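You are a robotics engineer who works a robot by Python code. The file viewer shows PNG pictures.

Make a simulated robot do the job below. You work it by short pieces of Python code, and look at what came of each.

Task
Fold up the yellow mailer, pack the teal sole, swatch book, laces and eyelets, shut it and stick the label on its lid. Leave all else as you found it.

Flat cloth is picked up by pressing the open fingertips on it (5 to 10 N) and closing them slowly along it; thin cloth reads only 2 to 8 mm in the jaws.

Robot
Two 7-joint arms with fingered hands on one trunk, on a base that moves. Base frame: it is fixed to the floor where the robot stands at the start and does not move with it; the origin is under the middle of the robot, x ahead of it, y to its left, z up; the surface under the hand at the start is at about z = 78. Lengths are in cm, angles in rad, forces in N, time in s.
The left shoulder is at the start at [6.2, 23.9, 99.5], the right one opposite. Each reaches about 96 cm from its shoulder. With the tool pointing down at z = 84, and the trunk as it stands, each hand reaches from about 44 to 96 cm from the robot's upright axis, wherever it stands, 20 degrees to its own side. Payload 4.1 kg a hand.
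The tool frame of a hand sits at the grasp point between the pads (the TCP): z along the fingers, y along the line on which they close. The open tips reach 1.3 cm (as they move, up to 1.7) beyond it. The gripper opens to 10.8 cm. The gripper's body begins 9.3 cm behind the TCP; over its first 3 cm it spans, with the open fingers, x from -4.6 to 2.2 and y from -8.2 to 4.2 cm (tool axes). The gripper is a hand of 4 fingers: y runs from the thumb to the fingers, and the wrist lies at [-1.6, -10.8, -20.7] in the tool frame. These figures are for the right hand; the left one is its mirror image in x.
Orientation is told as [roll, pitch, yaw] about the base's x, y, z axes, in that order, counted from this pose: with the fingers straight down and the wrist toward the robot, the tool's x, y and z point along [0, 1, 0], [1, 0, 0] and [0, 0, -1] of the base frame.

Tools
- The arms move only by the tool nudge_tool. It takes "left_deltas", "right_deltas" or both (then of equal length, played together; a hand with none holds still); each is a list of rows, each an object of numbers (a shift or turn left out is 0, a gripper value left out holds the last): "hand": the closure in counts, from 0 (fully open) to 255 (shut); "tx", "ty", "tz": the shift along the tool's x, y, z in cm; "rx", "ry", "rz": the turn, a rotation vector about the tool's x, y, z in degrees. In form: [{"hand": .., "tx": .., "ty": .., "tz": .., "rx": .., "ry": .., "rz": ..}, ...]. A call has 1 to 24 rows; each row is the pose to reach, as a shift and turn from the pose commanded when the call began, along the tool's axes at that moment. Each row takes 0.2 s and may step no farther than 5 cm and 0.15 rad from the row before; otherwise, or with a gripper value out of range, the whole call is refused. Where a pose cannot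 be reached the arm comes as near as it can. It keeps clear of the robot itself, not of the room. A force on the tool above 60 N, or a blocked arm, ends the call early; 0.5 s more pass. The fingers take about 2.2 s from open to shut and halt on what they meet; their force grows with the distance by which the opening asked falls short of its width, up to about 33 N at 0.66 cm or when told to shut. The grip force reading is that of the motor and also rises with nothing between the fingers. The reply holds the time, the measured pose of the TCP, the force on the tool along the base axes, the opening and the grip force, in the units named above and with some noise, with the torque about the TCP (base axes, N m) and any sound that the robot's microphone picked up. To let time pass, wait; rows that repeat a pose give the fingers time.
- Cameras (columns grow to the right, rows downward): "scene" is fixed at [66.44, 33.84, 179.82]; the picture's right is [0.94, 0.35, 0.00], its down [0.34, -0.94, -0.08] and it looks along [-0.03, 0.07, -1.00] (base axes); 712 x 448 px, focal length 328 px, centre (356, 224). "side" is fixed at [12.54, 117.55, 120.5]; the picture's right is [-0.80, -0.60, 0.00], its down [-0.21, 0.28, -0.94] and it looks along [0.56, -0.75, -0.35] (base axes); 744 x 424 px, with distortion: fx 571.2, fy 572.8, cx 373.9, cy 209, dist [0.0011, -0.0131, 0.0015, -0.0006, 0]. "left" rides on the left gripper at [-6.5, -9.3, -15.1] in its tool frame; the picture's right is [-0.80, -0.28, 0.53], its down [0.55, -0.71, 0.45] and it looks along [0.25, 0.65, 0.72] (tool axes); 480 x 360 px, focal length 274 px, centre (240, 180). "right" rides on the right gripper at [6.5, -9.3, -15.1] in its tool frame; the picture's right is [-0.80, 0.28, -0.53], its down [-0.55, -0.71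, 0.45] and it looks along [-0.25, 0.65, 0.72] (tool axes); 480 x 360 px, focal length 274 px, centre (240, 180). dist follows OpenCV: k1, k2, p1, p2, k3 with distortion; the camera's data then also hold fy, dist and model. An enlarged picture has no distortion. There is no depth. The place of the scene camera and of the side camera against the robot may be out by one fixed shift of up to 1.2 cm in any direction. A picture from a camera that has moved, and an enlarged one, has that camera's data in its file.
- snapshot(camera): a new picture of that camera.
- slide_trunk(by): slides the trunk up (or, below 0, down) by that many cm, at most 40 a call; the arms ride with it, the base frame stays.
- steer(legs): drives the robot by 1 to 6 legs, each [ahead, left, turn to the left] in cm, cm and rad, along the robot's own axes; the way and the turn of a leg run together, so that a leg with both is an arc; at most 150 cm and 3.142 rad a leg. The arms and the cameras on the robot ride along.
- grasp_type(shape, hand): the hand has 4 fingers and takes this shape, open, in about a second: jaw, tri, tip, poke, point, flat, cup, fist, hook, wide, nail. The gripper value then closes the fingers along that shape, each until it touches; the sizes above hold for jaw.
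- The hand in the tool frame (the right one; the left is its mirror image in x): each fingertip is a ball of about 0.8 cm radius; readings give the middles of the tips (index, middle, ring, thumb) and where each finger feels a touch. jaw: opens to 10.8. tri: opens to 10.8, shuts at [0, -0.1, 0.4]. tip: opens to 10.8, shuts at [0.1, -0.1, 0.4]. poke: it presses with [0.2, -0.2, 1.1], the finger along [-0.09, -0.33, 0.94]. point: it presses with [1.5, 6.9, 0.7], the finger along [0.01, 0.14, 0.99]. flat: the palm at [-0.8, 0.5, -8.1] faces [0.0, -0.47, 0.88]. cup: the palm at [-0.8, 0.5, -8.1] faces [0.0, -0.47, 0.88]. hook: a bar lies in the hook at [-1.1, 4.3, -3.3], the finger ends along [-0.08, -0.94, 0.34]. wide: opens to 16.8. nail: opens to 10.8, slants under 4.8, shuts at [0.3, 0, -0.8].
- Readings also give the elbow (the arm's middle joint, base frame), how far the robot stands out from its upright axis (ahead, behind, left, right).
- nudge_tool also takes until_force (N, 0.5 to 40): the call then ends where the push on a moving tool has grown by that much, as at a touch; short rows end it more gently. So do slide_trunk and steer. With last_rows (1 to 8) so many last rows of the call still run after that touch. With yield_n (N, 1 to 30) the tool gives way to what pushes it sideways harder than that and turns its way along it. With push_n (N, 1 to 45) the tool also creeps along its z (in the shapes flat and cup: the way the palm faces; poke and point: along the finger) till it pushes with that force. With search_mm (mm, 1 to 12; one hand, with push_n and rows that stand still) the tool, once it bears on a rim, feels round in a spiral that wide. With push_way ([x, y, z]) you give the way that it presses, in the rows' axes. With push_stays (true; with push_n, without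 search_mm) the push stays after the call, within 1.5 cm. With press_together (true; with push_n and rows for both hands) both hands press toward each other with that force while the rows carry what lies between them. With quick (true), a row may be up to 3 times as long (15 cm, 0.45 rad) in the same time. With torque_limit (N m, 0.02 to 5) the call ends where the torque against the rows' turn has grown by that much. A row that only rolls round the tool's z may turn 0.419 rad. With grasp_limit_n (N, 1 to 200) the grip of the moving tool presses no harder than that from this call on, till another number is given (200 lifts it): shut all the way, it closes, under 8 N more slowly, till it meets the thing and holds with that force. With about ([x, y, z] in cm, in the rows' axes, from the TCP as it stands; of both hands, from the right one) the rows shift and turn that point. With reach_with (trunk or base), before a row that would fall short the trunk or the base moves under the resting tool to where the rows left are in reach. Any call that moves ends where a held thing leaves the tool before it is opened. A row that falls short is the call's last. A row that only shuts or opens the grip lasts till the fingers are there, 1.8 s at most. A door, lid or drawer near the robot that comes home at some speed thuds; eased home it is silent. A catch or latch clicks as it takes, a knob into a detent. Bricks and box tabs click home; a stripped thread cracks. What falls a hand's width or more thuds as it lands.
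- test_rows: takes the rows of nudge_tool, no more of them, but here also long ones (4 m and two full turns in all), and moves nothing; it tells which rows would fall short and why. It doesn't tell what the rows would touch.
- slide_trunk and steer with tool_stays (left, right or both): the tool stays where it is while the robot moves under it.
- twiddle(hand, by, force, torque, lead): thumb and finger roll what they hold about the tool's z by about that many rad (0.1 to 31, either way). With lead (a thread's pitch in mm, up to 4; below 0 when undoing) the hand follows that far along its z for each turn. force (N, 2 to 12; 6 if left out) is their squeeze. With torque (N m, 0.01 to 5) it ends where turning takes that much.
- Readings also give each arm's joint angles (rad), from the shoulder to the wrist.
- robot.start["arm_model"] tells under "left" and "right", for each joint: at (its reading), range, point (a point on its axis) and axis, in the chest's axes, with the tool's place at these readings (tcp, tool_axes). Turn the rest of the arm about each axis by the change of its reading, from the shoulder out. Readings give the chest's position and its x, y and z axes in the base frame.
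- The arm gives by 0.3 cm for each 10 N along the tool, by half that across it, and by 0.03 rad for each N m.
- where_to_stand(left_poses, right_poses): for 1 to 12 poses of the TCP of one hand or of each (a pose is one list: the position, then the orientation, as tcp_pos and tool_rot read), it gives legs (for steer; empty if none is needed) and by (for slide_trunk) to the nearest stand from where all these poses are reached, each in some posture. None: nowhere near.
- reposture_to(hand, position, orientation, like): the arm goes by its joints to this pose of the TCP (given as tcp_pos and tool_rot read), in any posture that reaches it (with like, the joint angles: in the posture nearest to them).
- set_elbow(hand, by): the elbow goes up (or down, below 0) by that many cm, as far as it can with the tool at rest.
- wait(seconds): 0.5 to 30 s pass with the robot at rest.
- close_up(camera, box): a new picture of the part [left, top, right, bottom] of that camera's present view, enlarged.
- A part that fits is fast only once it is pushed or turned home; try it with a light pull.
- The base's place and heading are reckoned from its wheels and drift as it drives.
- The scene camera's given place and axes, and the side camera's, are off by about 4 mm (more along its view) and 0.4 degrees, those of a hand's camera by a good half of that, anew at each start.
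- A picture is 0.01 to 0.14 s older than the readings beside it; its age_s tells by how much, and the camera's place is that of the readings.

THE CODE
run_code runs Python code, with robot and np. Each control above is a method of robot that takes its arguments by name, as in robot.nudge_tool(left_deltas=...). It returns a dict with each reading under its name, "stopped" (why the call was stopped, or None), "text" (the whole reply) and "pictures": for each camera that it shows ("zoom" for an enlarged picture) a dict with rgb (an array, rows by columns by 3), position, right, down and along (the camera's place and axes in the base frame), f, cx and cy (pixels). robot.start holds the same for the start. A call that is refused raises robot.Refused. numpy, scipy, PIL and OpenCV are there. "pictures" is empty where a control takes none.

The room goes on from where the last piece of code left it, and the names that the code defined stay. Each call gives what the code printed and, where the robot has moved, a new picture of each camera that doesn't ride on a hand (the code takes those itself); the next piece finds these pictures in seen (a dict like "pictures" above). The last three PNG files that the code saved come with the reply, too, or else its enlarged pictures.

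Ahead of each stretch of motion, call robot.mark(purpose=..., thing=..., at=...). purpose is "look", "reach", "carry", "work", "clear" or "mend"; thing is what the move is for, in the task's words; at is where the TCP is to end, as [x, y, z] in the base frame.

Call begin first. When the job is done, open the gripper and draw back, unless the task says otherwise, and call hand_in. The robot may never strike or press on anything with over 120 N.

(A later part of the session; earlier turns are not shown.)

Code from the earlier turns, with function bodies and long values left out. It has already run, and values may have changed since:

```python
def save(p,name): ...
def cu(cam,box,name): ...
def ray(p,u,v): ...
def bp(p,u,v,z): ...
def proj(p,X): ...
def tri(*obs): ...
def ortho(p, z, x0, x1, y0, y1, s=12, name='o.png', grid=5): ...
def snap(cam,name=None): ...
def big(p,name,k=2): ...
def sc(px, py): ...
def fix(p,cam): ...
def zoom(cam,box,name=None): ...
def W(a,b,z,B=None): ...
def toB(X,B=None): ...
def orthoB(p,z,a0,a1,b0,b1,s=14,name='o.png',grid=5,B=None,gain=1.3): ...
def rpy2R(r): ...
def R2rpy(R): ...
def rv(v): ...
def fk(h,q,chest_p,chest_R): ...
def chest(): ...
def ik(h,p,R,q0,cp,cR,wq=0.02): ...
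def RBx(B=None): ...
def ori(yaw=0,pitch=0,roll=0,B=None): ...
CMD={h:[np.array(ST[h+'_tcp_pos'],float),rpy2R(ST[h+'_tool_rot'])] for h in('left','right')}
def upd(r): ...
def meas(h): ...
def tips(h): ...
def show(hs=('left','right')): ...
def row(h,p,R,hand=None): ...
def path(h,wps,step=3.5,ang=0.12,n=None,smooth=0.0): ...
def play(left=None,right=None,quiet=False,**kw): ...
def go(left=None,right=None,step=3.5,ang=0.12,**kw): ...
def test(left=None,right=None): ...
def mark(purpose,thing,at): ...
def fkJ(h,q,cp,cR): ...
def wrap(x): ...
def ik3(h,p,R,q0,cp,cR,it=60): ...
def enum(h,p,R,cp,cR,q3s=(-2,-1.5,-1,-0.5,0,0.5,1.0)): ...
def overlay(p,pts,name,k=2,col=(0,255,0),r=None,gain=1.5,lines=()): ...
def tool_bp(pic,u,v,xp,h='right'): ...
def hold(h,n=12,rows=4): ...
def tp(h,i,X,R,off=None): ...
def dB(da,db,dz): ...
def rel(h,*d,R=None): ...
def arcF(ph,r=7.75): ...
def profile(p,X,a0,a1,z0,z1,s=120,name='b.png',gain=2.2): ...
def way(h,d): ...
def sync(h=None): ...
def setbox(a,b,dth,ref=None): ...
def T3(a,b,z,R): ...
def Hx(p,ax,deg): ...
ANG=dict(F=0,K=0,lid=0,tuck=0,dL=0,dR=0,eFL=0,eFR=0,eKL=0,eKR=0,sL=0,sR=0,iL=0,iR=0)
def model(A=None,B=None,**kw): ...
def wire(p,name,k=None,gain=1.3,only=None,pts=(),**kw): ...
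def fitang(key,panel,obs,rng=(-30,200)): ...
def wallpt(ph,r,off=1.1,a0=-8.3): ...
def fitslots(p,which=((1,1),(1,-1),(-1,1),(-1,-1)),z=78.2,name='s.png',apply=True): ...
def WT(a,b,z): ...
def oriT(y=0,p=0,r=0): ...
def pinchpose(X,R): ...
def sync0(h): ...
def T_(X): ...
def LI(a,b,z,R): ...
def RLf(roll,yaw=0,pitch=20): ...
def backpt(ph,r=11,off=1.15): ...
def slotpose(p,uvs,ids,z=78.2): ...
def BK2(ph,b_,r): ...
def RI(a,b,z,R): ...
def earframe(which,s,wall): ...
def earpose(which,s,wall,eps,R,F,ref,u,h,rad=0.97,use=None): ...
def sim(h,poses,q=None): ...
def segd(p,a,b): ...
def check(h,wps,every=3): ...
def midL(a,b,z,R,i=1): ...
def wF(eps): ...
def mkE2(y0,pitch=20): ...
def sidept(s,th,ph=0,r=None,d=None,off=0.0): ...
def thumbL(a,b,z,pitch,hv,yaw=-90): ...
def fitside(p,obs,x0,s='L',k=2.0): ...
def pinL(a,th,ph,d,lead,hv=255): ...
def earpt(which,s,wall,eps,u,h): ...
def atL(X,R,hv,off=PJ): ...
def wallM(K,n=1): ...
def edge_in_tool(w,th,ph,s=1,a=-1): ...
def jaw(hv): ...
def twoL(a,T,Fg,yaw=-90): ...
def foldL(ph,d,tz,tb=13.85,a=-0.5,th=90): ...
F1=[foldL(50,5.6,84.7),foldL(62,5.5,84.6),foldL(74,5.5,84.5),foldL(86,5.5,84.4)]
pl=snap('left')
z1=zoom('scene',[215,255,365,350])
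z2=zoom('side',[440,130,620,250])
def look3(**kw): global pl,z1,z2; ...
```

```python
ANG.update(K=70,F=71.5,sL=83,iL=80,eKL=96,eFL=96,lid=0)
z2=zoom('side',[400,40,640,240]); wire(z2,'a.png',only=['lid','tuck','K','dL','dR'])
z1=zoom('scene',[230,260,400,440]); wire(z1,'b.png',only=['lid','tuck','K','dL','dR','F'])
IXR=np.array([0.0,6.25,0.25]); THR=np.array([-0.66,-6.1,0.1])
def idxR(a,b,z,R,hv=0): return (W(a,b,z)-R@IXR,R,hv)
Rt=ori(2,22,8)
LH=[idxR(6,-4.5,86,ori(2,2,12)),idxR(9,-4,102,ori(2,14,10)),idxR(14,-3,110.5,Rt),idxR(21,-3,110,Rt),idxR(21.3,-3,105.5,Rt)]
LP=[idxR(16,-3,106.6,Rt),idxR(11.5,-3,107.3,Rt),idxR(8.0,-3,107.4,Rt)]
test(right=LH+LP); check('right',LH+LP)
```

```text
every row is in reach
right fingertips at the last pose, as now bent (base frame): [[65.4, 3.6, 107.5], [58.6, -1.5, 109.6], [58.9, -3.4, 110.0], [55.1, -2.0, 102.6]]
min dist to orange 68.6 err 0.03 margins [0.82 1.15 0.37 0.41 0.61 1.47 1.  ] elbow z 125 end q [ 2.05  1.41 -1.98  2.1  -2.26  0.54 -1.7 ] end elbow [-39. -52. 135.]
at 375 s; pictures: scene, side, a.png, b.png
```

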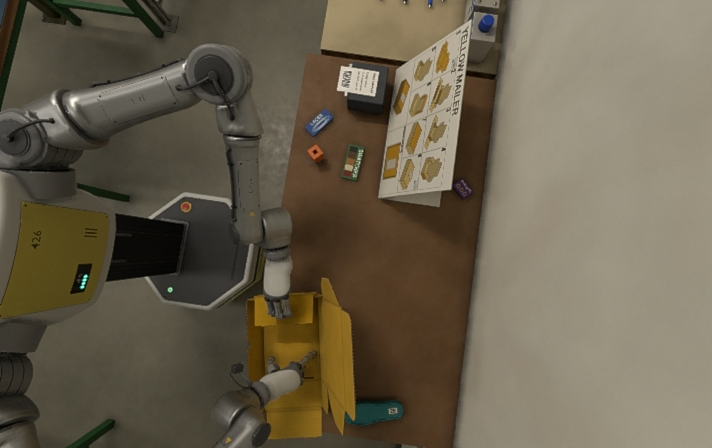

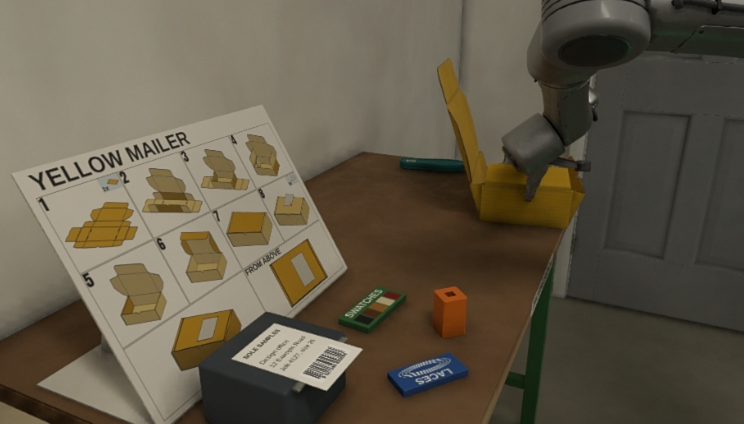

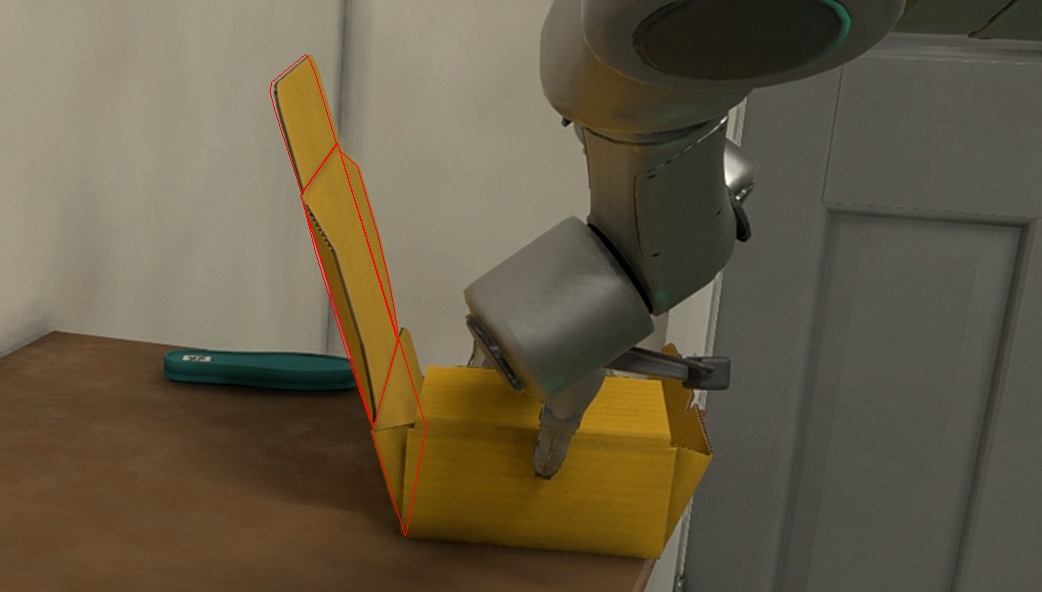

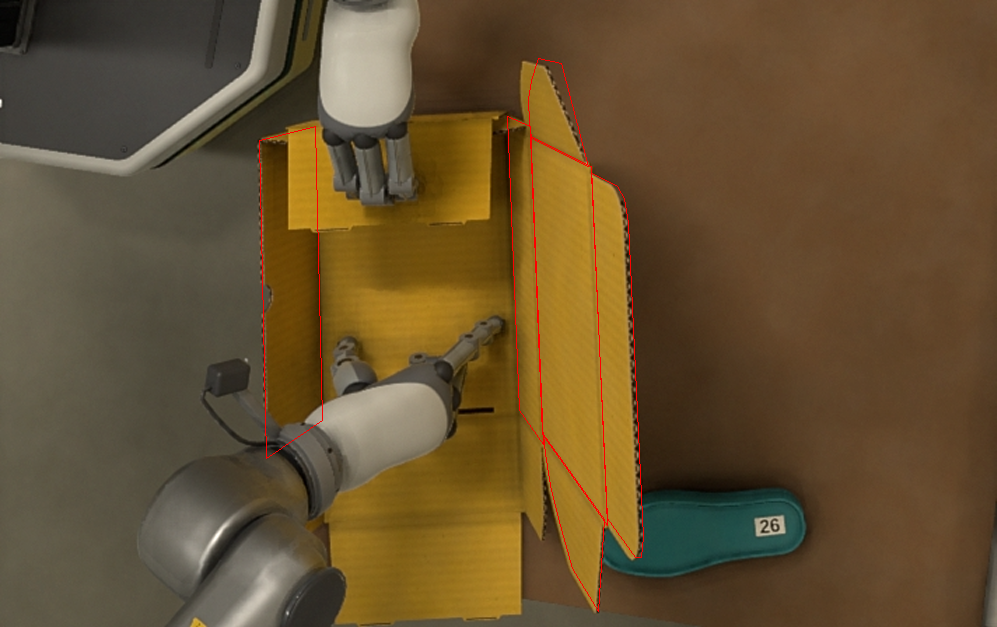

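```python
sync('left'); p0,R0=CMD['left']
mark('work','yellow mailer: hold left side wall',p0+dB(0,-1.45,0))
P=path('left',[(p0+dB(0,-1.45,0),R0)],n=5)
play(left=P+[P[-1]]*2,push_n=6,push_way=way('left',(0,0,-1)),push_stays=True)
sync('right')
mark('reach','yellow mailer: lid top edge',LH[-1][0])
go(right=LH,step=3.5)
z1=zoom('scene',[230,260,400,440]); wire(z1,'a.png',sL=90,iL=74,only=['lid','tuck','K','F','sL','iL'])
z2=zoom('side',[400,20,640,240]); wire(z2,'b.png',sL=90,iL=74,only=['lid','tuck','K','sL','iL']); show(['left'])
```

```text
t 376.9 stopped: None
left box [-0.88 10.75 86.59] cmd [-0.88 10.75 86.59] F(box) [-0.   1.2  0.3] w 5.85 grip 0.0 q [ 1.56  0.79 -1.85  2.02  2.21  0.24 -0.68] elb [ -3.  58. 120.]
   tips [[-1.69, 7.46, 88.14], [0.09, 7.37, 88.18], [1.78, 7.6, 88.48], [-0.42, 13.74, 84.38]]
   > left_mean force: [-0.21, 0.99, 1.82]
   > left_still pressing with: 6
   > left_touch: [-, [1.21, 3.66, 1.31], -, -]
   > right_mean force: [-0.29, -0.44, 25.87]
   > right_still pressing with: 26
   > right_touch: [[-0.06, 6.36, 0.62], -, -, [-1.4, -6.81, 0.69]]
   > left joints allow a turn about the tool's z of: [0.175, -0.698]
t 380.0 stopped: None
right box [ 15.18  -3.94 103.97] cmd [ 15.42  -3.24 103.39] F(box) [0.5 0.7 1.9] w 10.7 grip 0.2 q [ 1.97  1.15 -2.02  1.67 -2.12  0.32 -1.82] elb [-29. -23. 134.]
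   tips [[21.08, -3.78, 106.18], [12.99, -5.81, 108.29], [12.42, -7.66, 108.76], [9.64, -4.79, 101.23]]
   > left_still pressing with: 6
   > left_touch: [-, [1.03, 3.62, 1.27], -, -]
   > right_touch: [[0.4, 4.56, -2.45], -, -, -]
   > right joints allow a turn about the tool's z of: [5.934, -2.094]
t 380.0 stopped: None
left box [-0.77 10.65 86.19] cmd [-0.88 10.75 86.59] F(box) [ 1.8 -2.   6.3] w 5.85 grip 0.0 q [ 1.56  0.79 -1.85  2.02  2.2   0.24 -0.68] elb [ -3.  58. 120.]
   tips [[-1.58, 7.37, 87.75], [0.25, 7.32, 87.9], [1.89, 7.51, 88.1], [-0.31, 13.63, 83.97]]
   > left_still pressing with: 6
   > left_touch: [-, [1.03, 3.62, 1.27], -, -]
   > right_touch: [[0.4, 4.56, -2.45], -, -, -]
   > right joints allow a turn about the tool's z of: [5.934, -2.094]
at 380 s; pictures: scene, side, a.png, b.png
```

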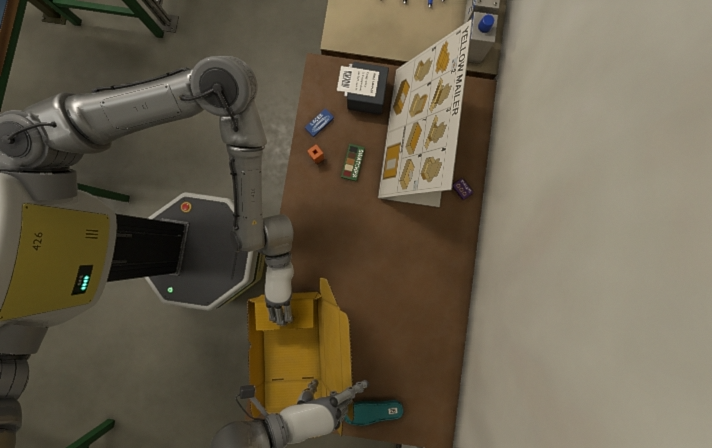

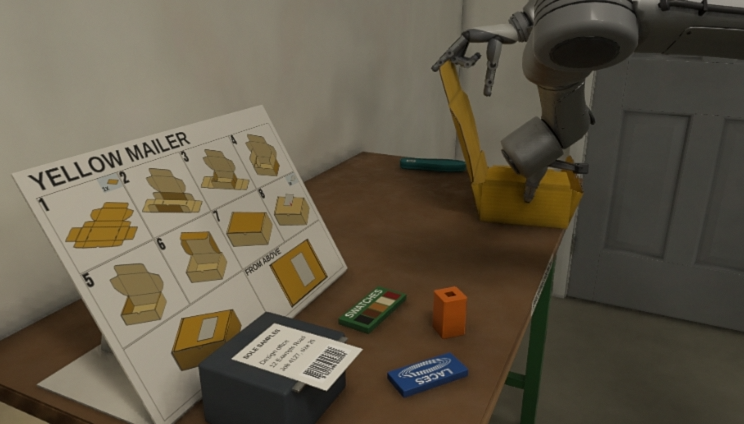

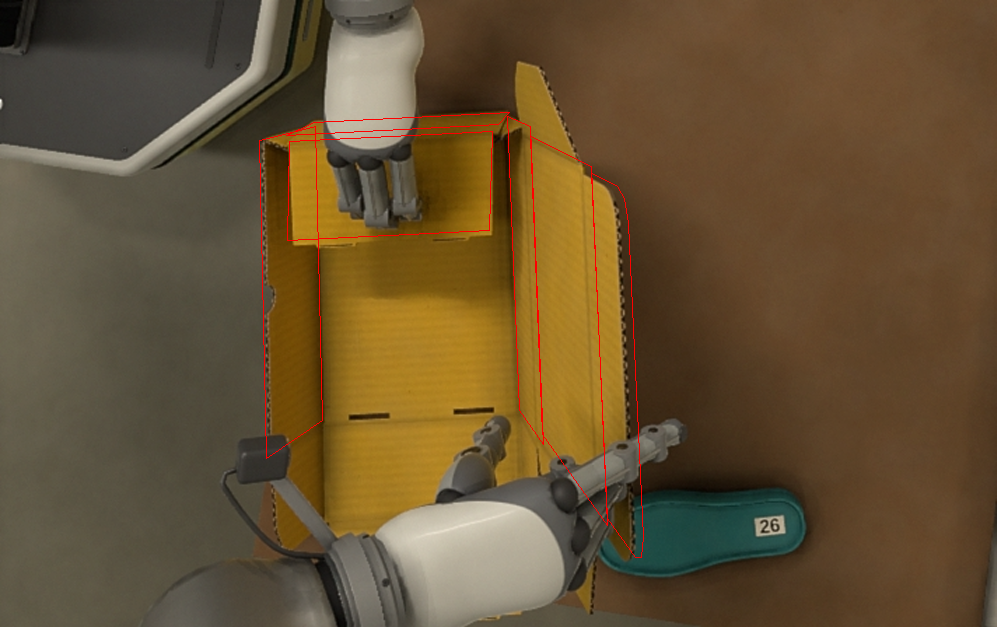

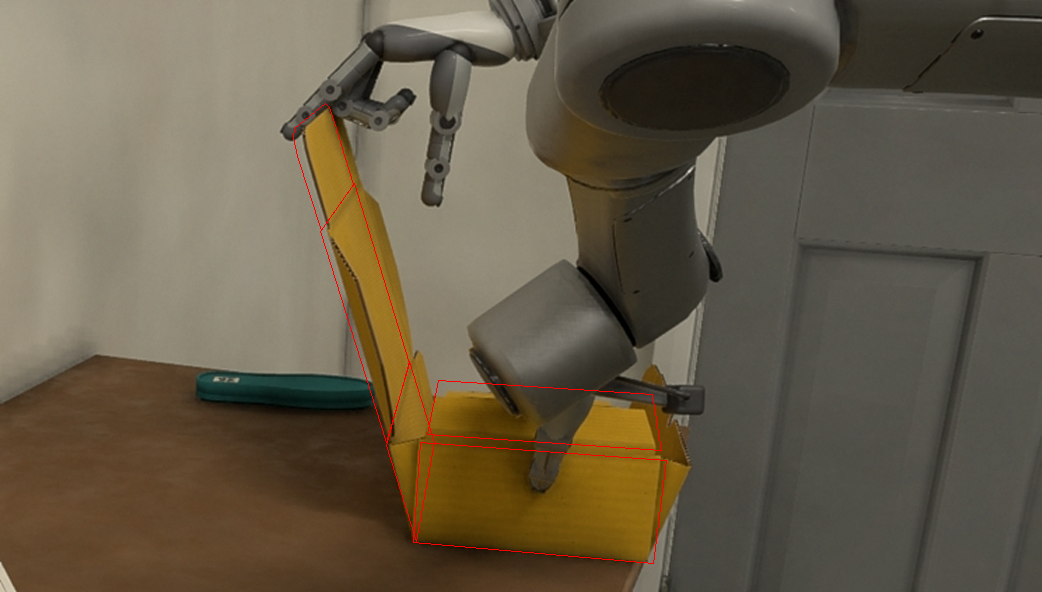

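```python
sync0('right'); p0,R0=CMD['right']
LP=[(p0+dB(-2.4,0,0.55),R0),(p0+dB(-4.8,0,1.0),R0),(p0+dB(-8,0,1.3),R0),(p0+dB(-11.2,0,1.3),R0)]
mark('work','yellow mailer: back wall upright',LP[-1][0])
go(right=LP,step=1.0,until_force=5); show(['left'])
z1=zoom('scene',[225,270,365,358]); wire(z1,'a.png',K=90,eKL=90,sL=90,iL=84,only=['K','F','sL','iL','eKL','eFL'])
z2=zoom('side',[420,40,660,250]); wire(z2,'b.png',K=90,sL=90,iL=84,only=['lid','tuck','K','sL','iL'])
pr=snap('right'); wire(pr,'c.png',K=90,eKL=90,sL=90,iL=84,only=['K','F','sL','iL','eKL','eFL'])
```

```text
t 381.6 stopped: stopped in row 3 (right hand): the force on the tool changed by as much as was asked; the commanded pose now lies on the row's line, as far along as the tool got
right box [ 13.6   -3.85 104.53] cmd [ 13.6   -3.85 104.53] F(box) [0.7 1.1 0.7] w 10.56 grip 0.0 q [ 1.96  1.2  -1.98  1.74 -2.17  0.37 -1.79] elb [-30. -24. 134.]
   tips [[19.32, -3.65, 106.67], [11.35, -5.66, 108.79], [10.78, -7.57, 109.28], [8.09, -4.69, 101.73]]
   > left_still pressing with: 6
   > left_touch: [-, [0.98, 3.58, 1.31], -, -]
   > right_touch: [[0.36, 4.54, -2.35], [-1.38, 4.24, -2.69], -, -]
   > right joints allow a turn about the tool's z of: [5.934, -2.094]
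   > stopped in row 3 (right hand): the force on the tool changed by as much as was asked; the commanded pose now lies on the row's line, as far along as the tool got
t 381.6 stopped: stopped in row 3 (right hand): the force on the tool changed by as much as was asked; the commanded pose now lies on the row's line, as far along as the tool got
left box [-0.78 10.64 86.18] cmd [-0.88 10.75 86.59] F(box) [ 0.6 -1.8  6.1] w 5.82 grip 0.0 q [ 1.55  0.78 -1.84  2.02  2.2   0.24 -0.68] elb [ -3.  57. 119.]
   tips [[-1.6, 7.35, 87.74], [0.29, 7.44, 87.74], [1.87, 7.49, 88.09], [-0.32, 13.62, 83.96]]
   > left_still pressing with: 6
   > left_touch: [-, [0.98, 3.58, 1.31], -, -]
   > right_touch: [[0.36, 4.54, -2.35], [-1.38, 4.24, -2.69], -, -]
   > right joints allow a turn about the tool's z of: [5.934, -2.094]
   > stopped in row 3 (right hand): the force on the tool changed by as much as was asked; the commanded pose now lies on the row's line, as far along as the tool got
at 382 s; pictures: scene, side, a.png, b.png, c.png
```

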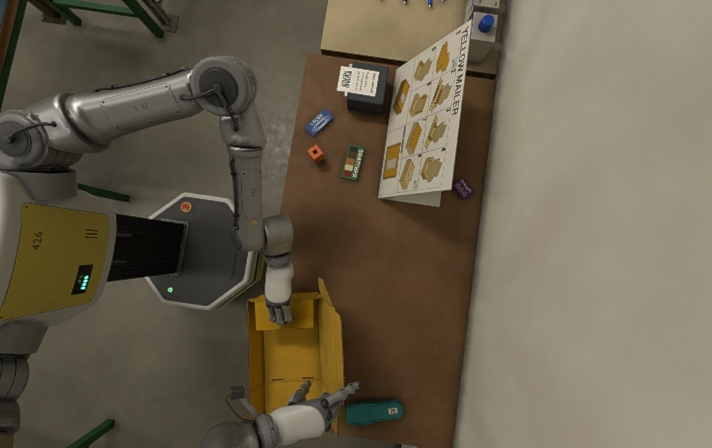

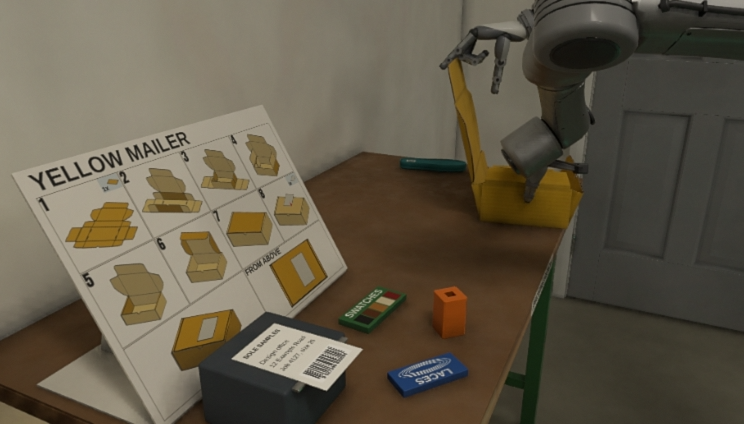

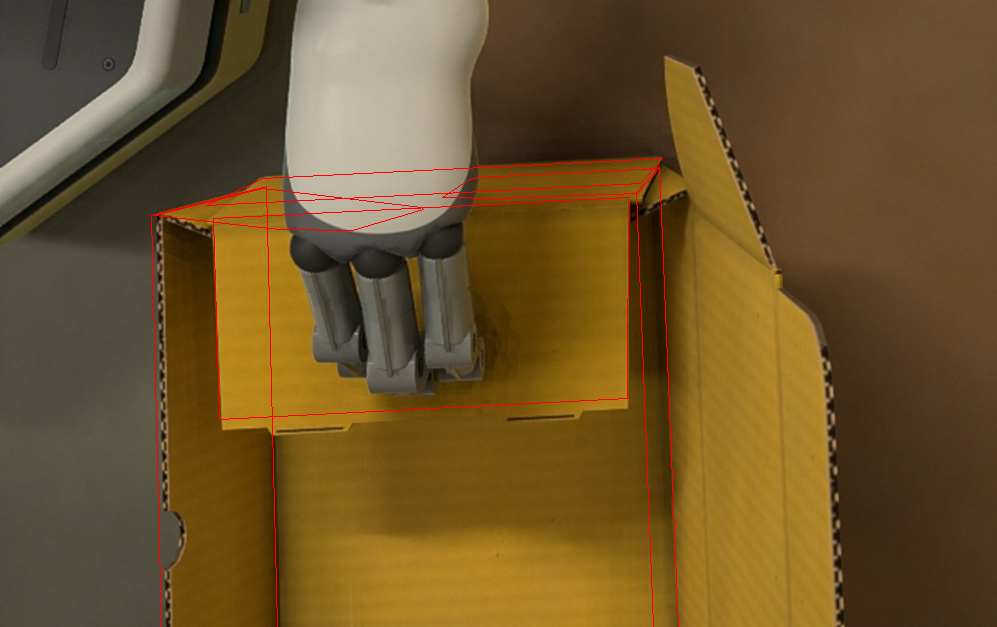

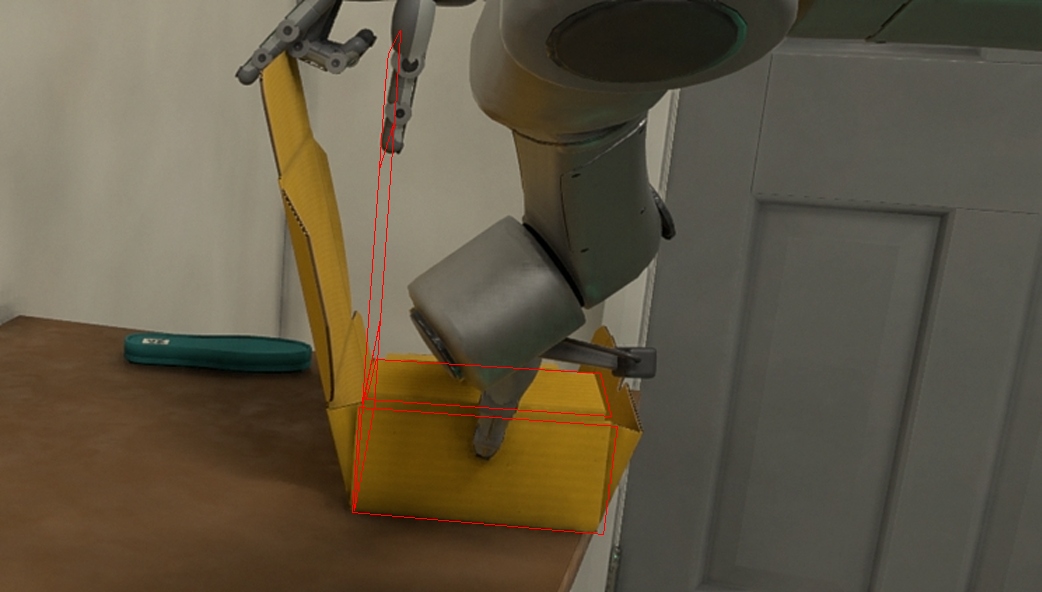

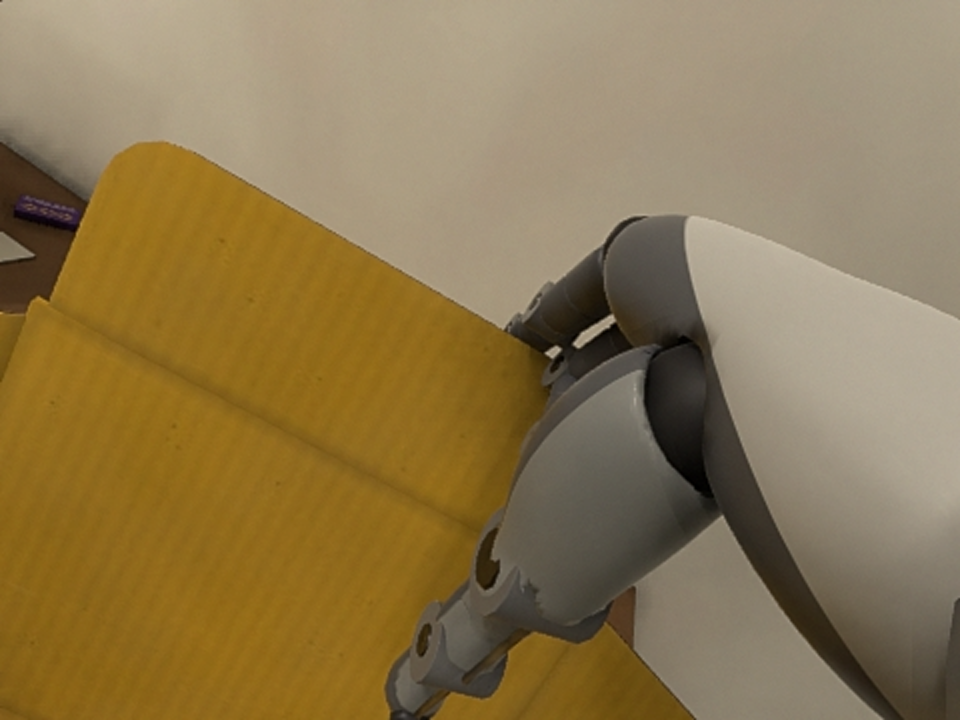

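```python
Rt=ori(2,8,8)
LP=[idxR(18.2,-3.6,107.2,ori(2,16,8)),idxR(15.5,-3.6,107.5,Rt),idxR(12,-3.6,107.9,Rt),idxR(8.6,-3.6,108.0,Rt)]
test(right=LP)
go(right=LP,step=1.0,ang=0.06,until_force=5); show(['left'])
z1=zoom('scene',[225,270,365,358]); wire(z1,'a.png',K=90,F=73.5,eKL=90,eFL=112,sL=91,iL=82,only=['K','F','sL','iL','eKL','eFL'])
z2=zoom('side',[420,40,660,250]); wire(z2,'b.png',K=90,sL=90,iL=84,only=['lid','tuck','K','sL','iL'])
```

```text
every row is in reach
right fingertips at the last pose, as now bent (base frame): [[66.1, 3.6, 107.9], [60.3, -0.9, 112.1], [60.7, -2.8, 112.7], [55.4, -2.2, 106.2]]
t 386.8 stopped: None
right box [  2.22  -3.84 107.37] cmd [  2.38  -3.85 107.38] F(box) [ 0.3 -0.2 -0.3] w 9.76 grip 0.1 q [ 2.2   1.36 -2.16  1.9  -1.52  0.52 -2.34] elb [-37. -26. 138.]
   tips [[7.34, -3.62, 107.6], [1.18, -5.55, 112.11], [0.77, -7.45, 112.77], [-3.83, -4.71, 106.15]]
   > left_still pressing with: 6
   > left_touch: [-, [1.1, 3.59, 1.4], -, -]
   > right_touch: [[0.28, 4.32, -1.51], -, -, -]
   > right joints allow a turn about the tool's z of: [5.76, -0.175]
t 386.8 stopped: None
left box [-0.76 10.94 86.06] cmd [-0.88 10.75 86.59] F(box) [0.3 1.  4.1] w 5.83 grip 0.0 q [ 1.56  0.78 -1.85  2.02  2.2   0.24 -0.68] elb [ -3.  57. 120.]
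   tips [[-1.57, 7.65, 87.61], [0.27, 7.52, 87.59], [1.9, 7.79, 87.95], [-0.31, 13.93, 83.85]]
   > left_still pressing with: 6
   > left_touch: [-, [1.1, 3.59, 1.4], -, -]
   > right_touch: [[0.28, 4.32, -1.51], -, -, -]
   > right joints allow a turn about the tool's z of: [5.76, -0.175]
at 389 s; pictures: scene, side, a.png, b.png
```

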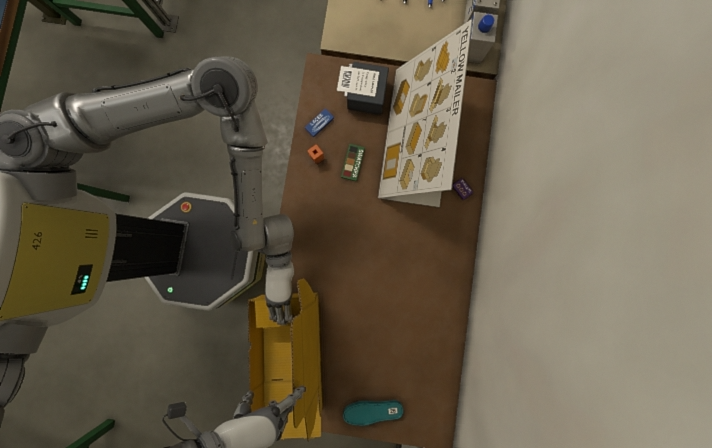

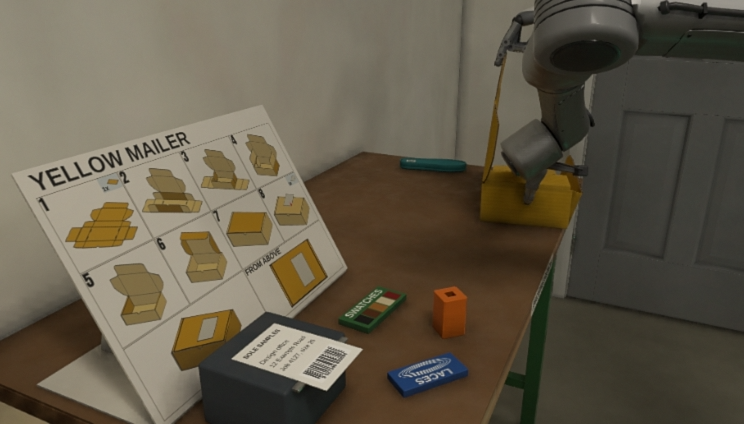

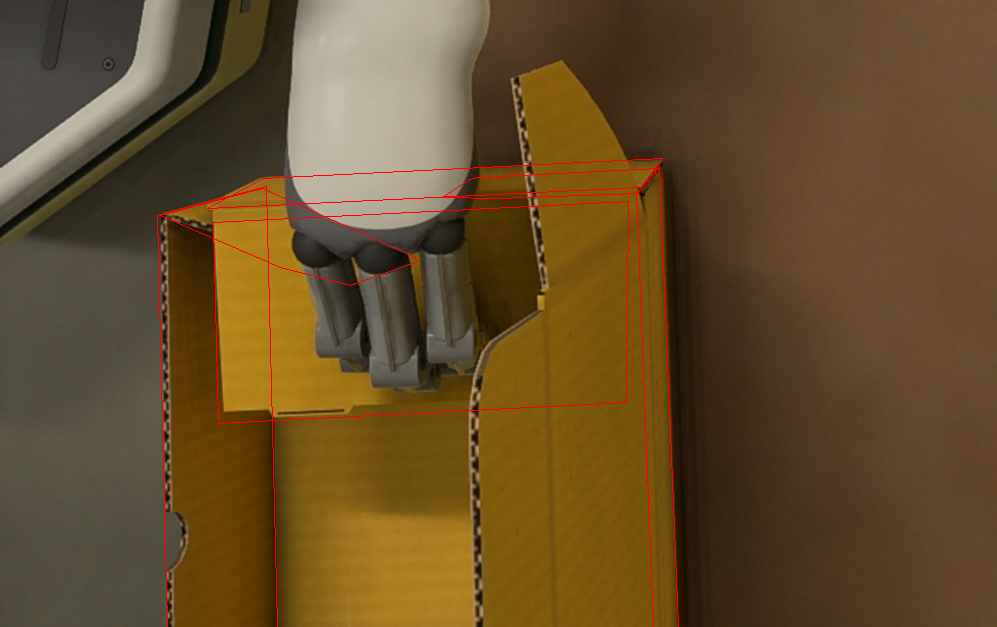

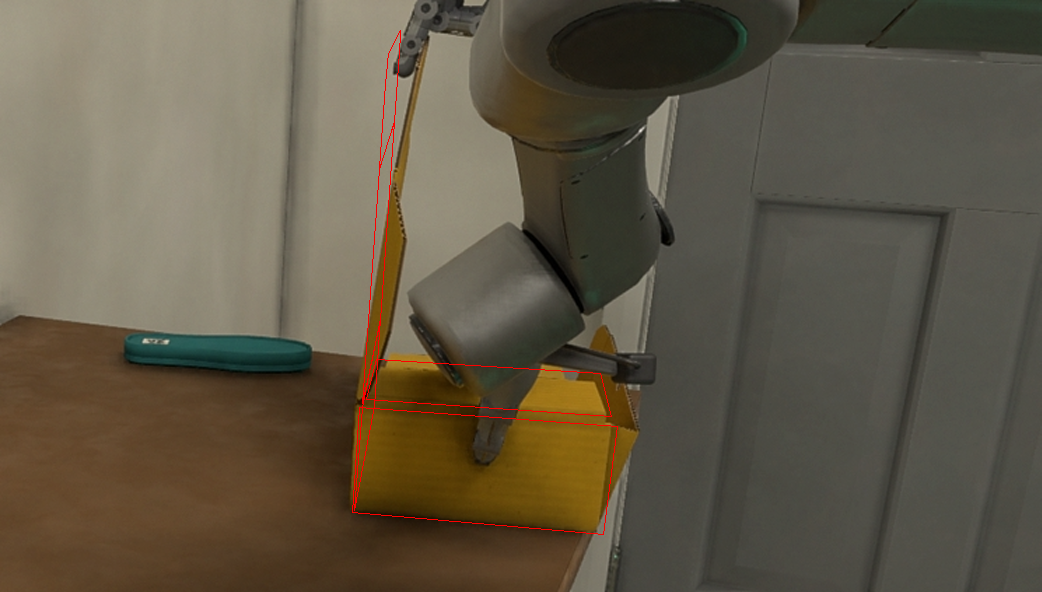

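```python
sync('left'); p0,R0=CMD['left']
mark('work','yellow mailer: left inner wall over',p0+dB(0,0,-1))
P=[(p0+dB(0,db,0),R0,118) for db in (0.4,0.8,1.1,0.7,0.2,-0.2,-0.3,-0.15)]
play(left=P,push_n=7,push_way=way('left',(0,0,-1)),push_stays=True)
z1=zoom('scene',[225,270,365,358]); wire(z1,'a.png',K=90,F=74.5,eKL=90,eFL=105,sL=90,iL=86,only=['K','F','sL','iL','eKL','eFL'])
pl=snap('left'); wire(pl,'b.png',K=90,F=74.5,eKL=90,eFL=105,sL=90,iL=86,only=['F','sL','iL','eFL'])
```

```text
t 392.0 stopped: None
left box [-0.92 10.65 85.95] cmd [-0.92 10.52 85.73] F(box) [0.3 3.6 6.5] w 5.65 grip 0.0 q [ 1.55  0.78 -1.85  2.01  2.19  0.25 -0.68] elb [ -3.  58. 119.]
   tips [[-1.73, 7.37, 87.51], [0.13, 7.65, 87.43], [1.74, 7.5, 87.86], [-0.5, 13.7, 83.69]]
   > left_still pressing with: 7
   > left_touch: [-, [1.05, 3.24, 1.18], -, [0.44, -3.11, 0.64]]
   > right_touch: [[0.3, 4.8, -1.42], -, -, -]
   > left joints allow a turn about the tool's z of: [0.175, -0.698]
at 393 s; pictures: scene, side, a.png, b.png
```

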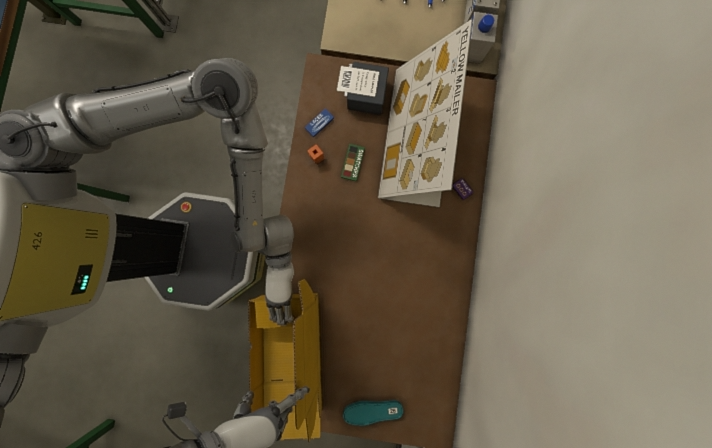

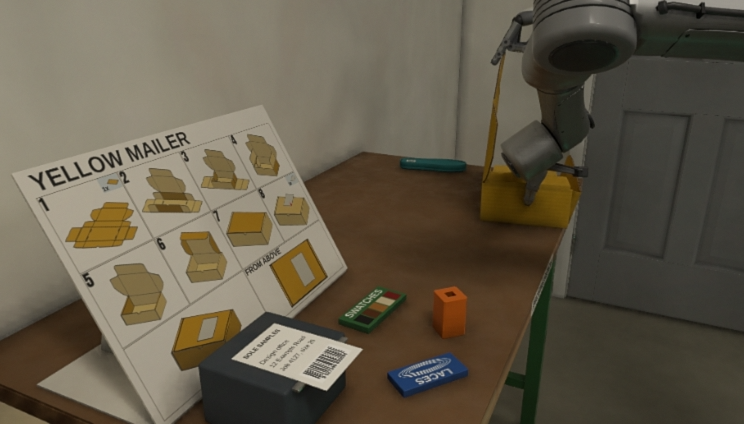

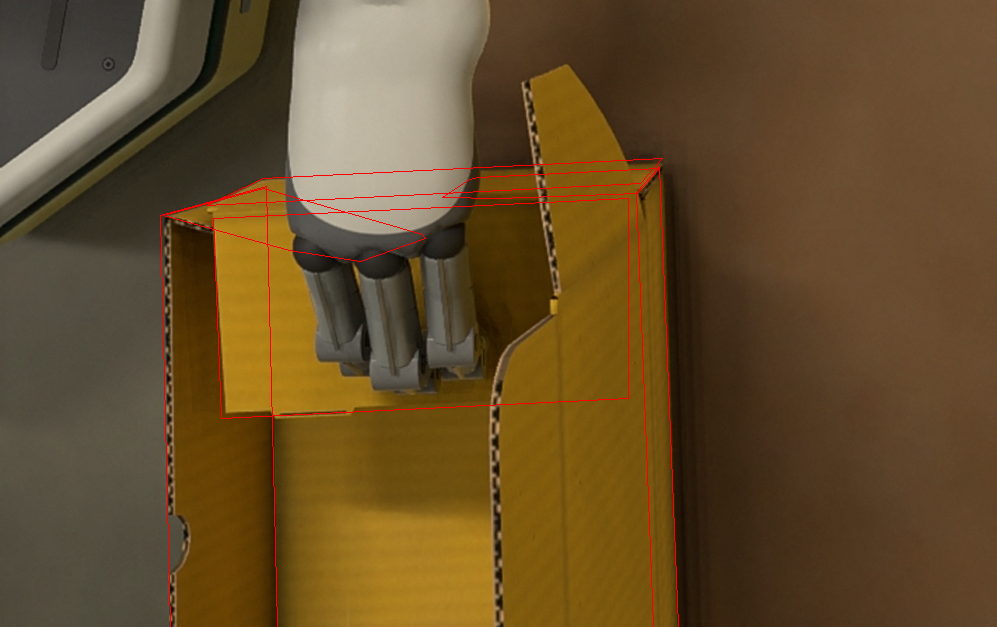

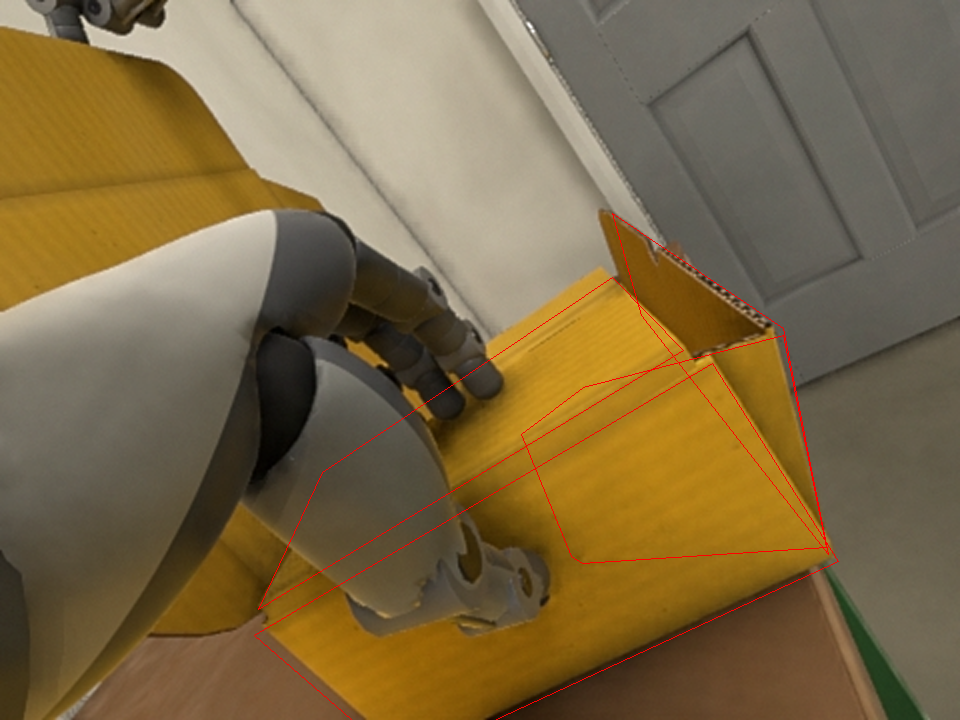

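```python
sync('left'); p0,R0=CMD['left']
P=[(p0+dB(0,db,0),R0,118) for db in (0.5,1.0,1.5,1.7,1.2,0.7,0.3,0.15)]
play(left=P,push_n=8,push_way=way('left',(0,0,-1)),push_stays=True)
z1=zoom('scene',[225,270,365,358]); wire(z1,'a.png',K=90,F=76,eKL=90,eFL=100,sL=90,iL=90,only=['K','F','sL','iL','eKL','eFL'])
pl=snap('left'); wire(pl,'b.png',K=90,F=76,eKL=90,eFL=100,sL=90,iL=90,only=['F','sL','iL','eFL'])
```

```text
t 395.5 stopped: None
left box [-0.75 10.95 85.35] cmd [-0.76 10.83 85.15] F(box) [0.8 3.1 6. ] w 5.74 grip 0.1 q [ 1.54  0.78 -1.85  2.01  2.18  0.25 -0.68] elb [ -3.  57. 119.]
   tips [[-1.64, 7.62, 86.84], [0.22, 7.73, 86.74], [1.91, 7.8, 87.26], [-0.36, 14.09, 83.02]]
   > left_still pressing with: 8
   > left_touch: [-, [0.92, 3.23, 1.28], -, [0.31, -3.2, 0.72]]
   > left joints allow a turn about the tool's z of: [0.175, -0.698]
at 397 s; pictures: scene, side, a.png, b.png
```

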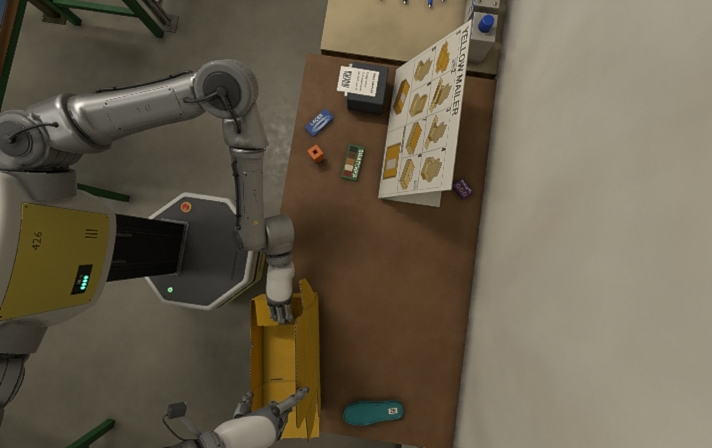

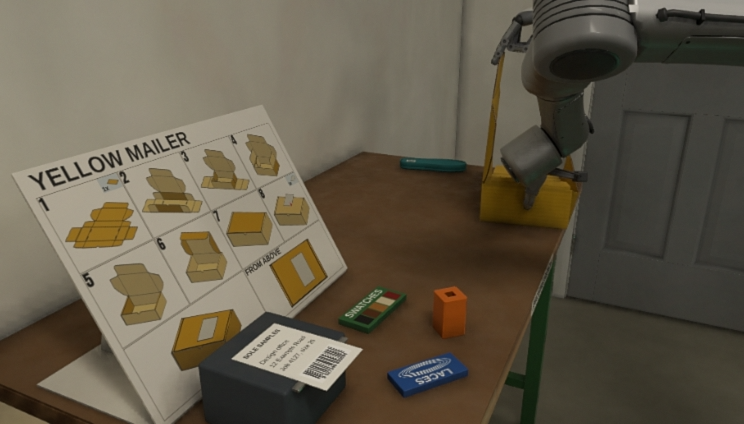

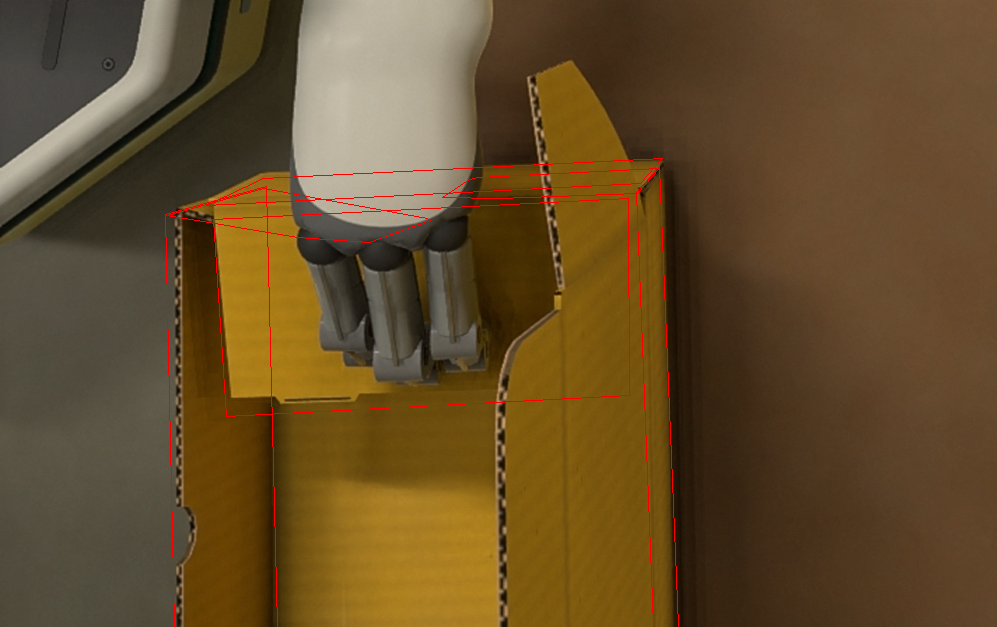

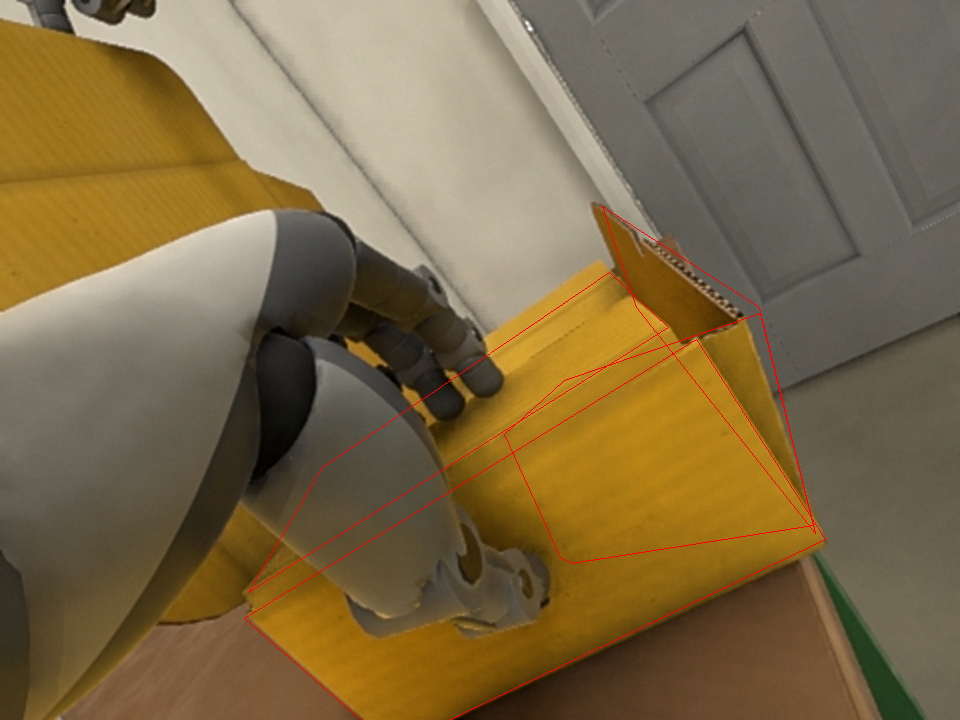

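```python
def foldL(ph,d,tz,db=0.2,tb=13.8,a=-0.4,th=90):
    f=sidept(1,th,ph,d=d,off=0.93); return twoL(a,(tb+db,tz),(f[0]+db,f[1]))
sync('left')
F2=[foldL(110,5.0,83.0),foldL(130,4.8,82.7),foldL(150,4.6,82.3)]
print([(np.round(toB(w[0]),1).tolist(),round(w[2])) for w in F2]); test(left=F2)
mark('work','yellow mailer: left inner wall over',F2[-1][0])
go(left=F2,step=0.4,ang=0.04,until_force=12,grasp_limit_n=22)
z1=zoom('scene',[225,270,365,358]); wire(z1,'a.png',K=90,F=85,eKL=90,eFL=90,sL=90,iL=150,only=['K','F','sL','iL'])
pl=snap('left'); wire(pl,'b.png',K=90,F=85,eKL=90,eFL=90,sL=90,iL=150,only=['F','sL','iL','eFL'])
```

```text
[([-0.8, 10.9, 84.6], 127), ([-0.7, 11.1, 83.6], 152), ([-0.6, 11.6, 82.8], 183)]
every row is in reach
left fingertips at the last pose, as now bent (base frame): [[52.3, 10.4, 82.1], [54.1, 11.0, 82.1], [55.7, 11.7, 82.5], [50.7, 17.6, 81.7]]
t 401.6 stopped: stopped in row 6 (left hand): the force on the tool changed by as much as was asked; the commanded pose now lies on the row's line, as far along as the tool got
left box [-0.67 10.65 85.13] cmd [-0.68 10.59 84.99] F(box) [0.6 2.  4. ] w 5.47 grip 5.1 q [ 1.68  0.71 -1.97  1.99  2.3   0.25 -0.68] elb [ -3.  54. 123.]
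   tips [[-1.54, 7.28, 86.29], [0.2, 7.05, 86.42], [2.0, 7.68, 86.52], [-0.4, 13.61, 83.39]]
   > left_touch: [[-0.88, 3.23, 0.87], [0.83, 3.55, 1.2], -, [0.34, -2.77, 0.61]]
   > right_touch: [[0.34, 4.08, -1.65], -, -, -]
   > left joints allow a turn about the tool's z of: [6.283, -0.524]
   > stopped in row 6 (left hand): the force on the tool changed by as much as was asked; the commanded pose now lies on the row's line, as far along as the tool got
at 404 s; pictures: scene, side, a.png, b.png
```

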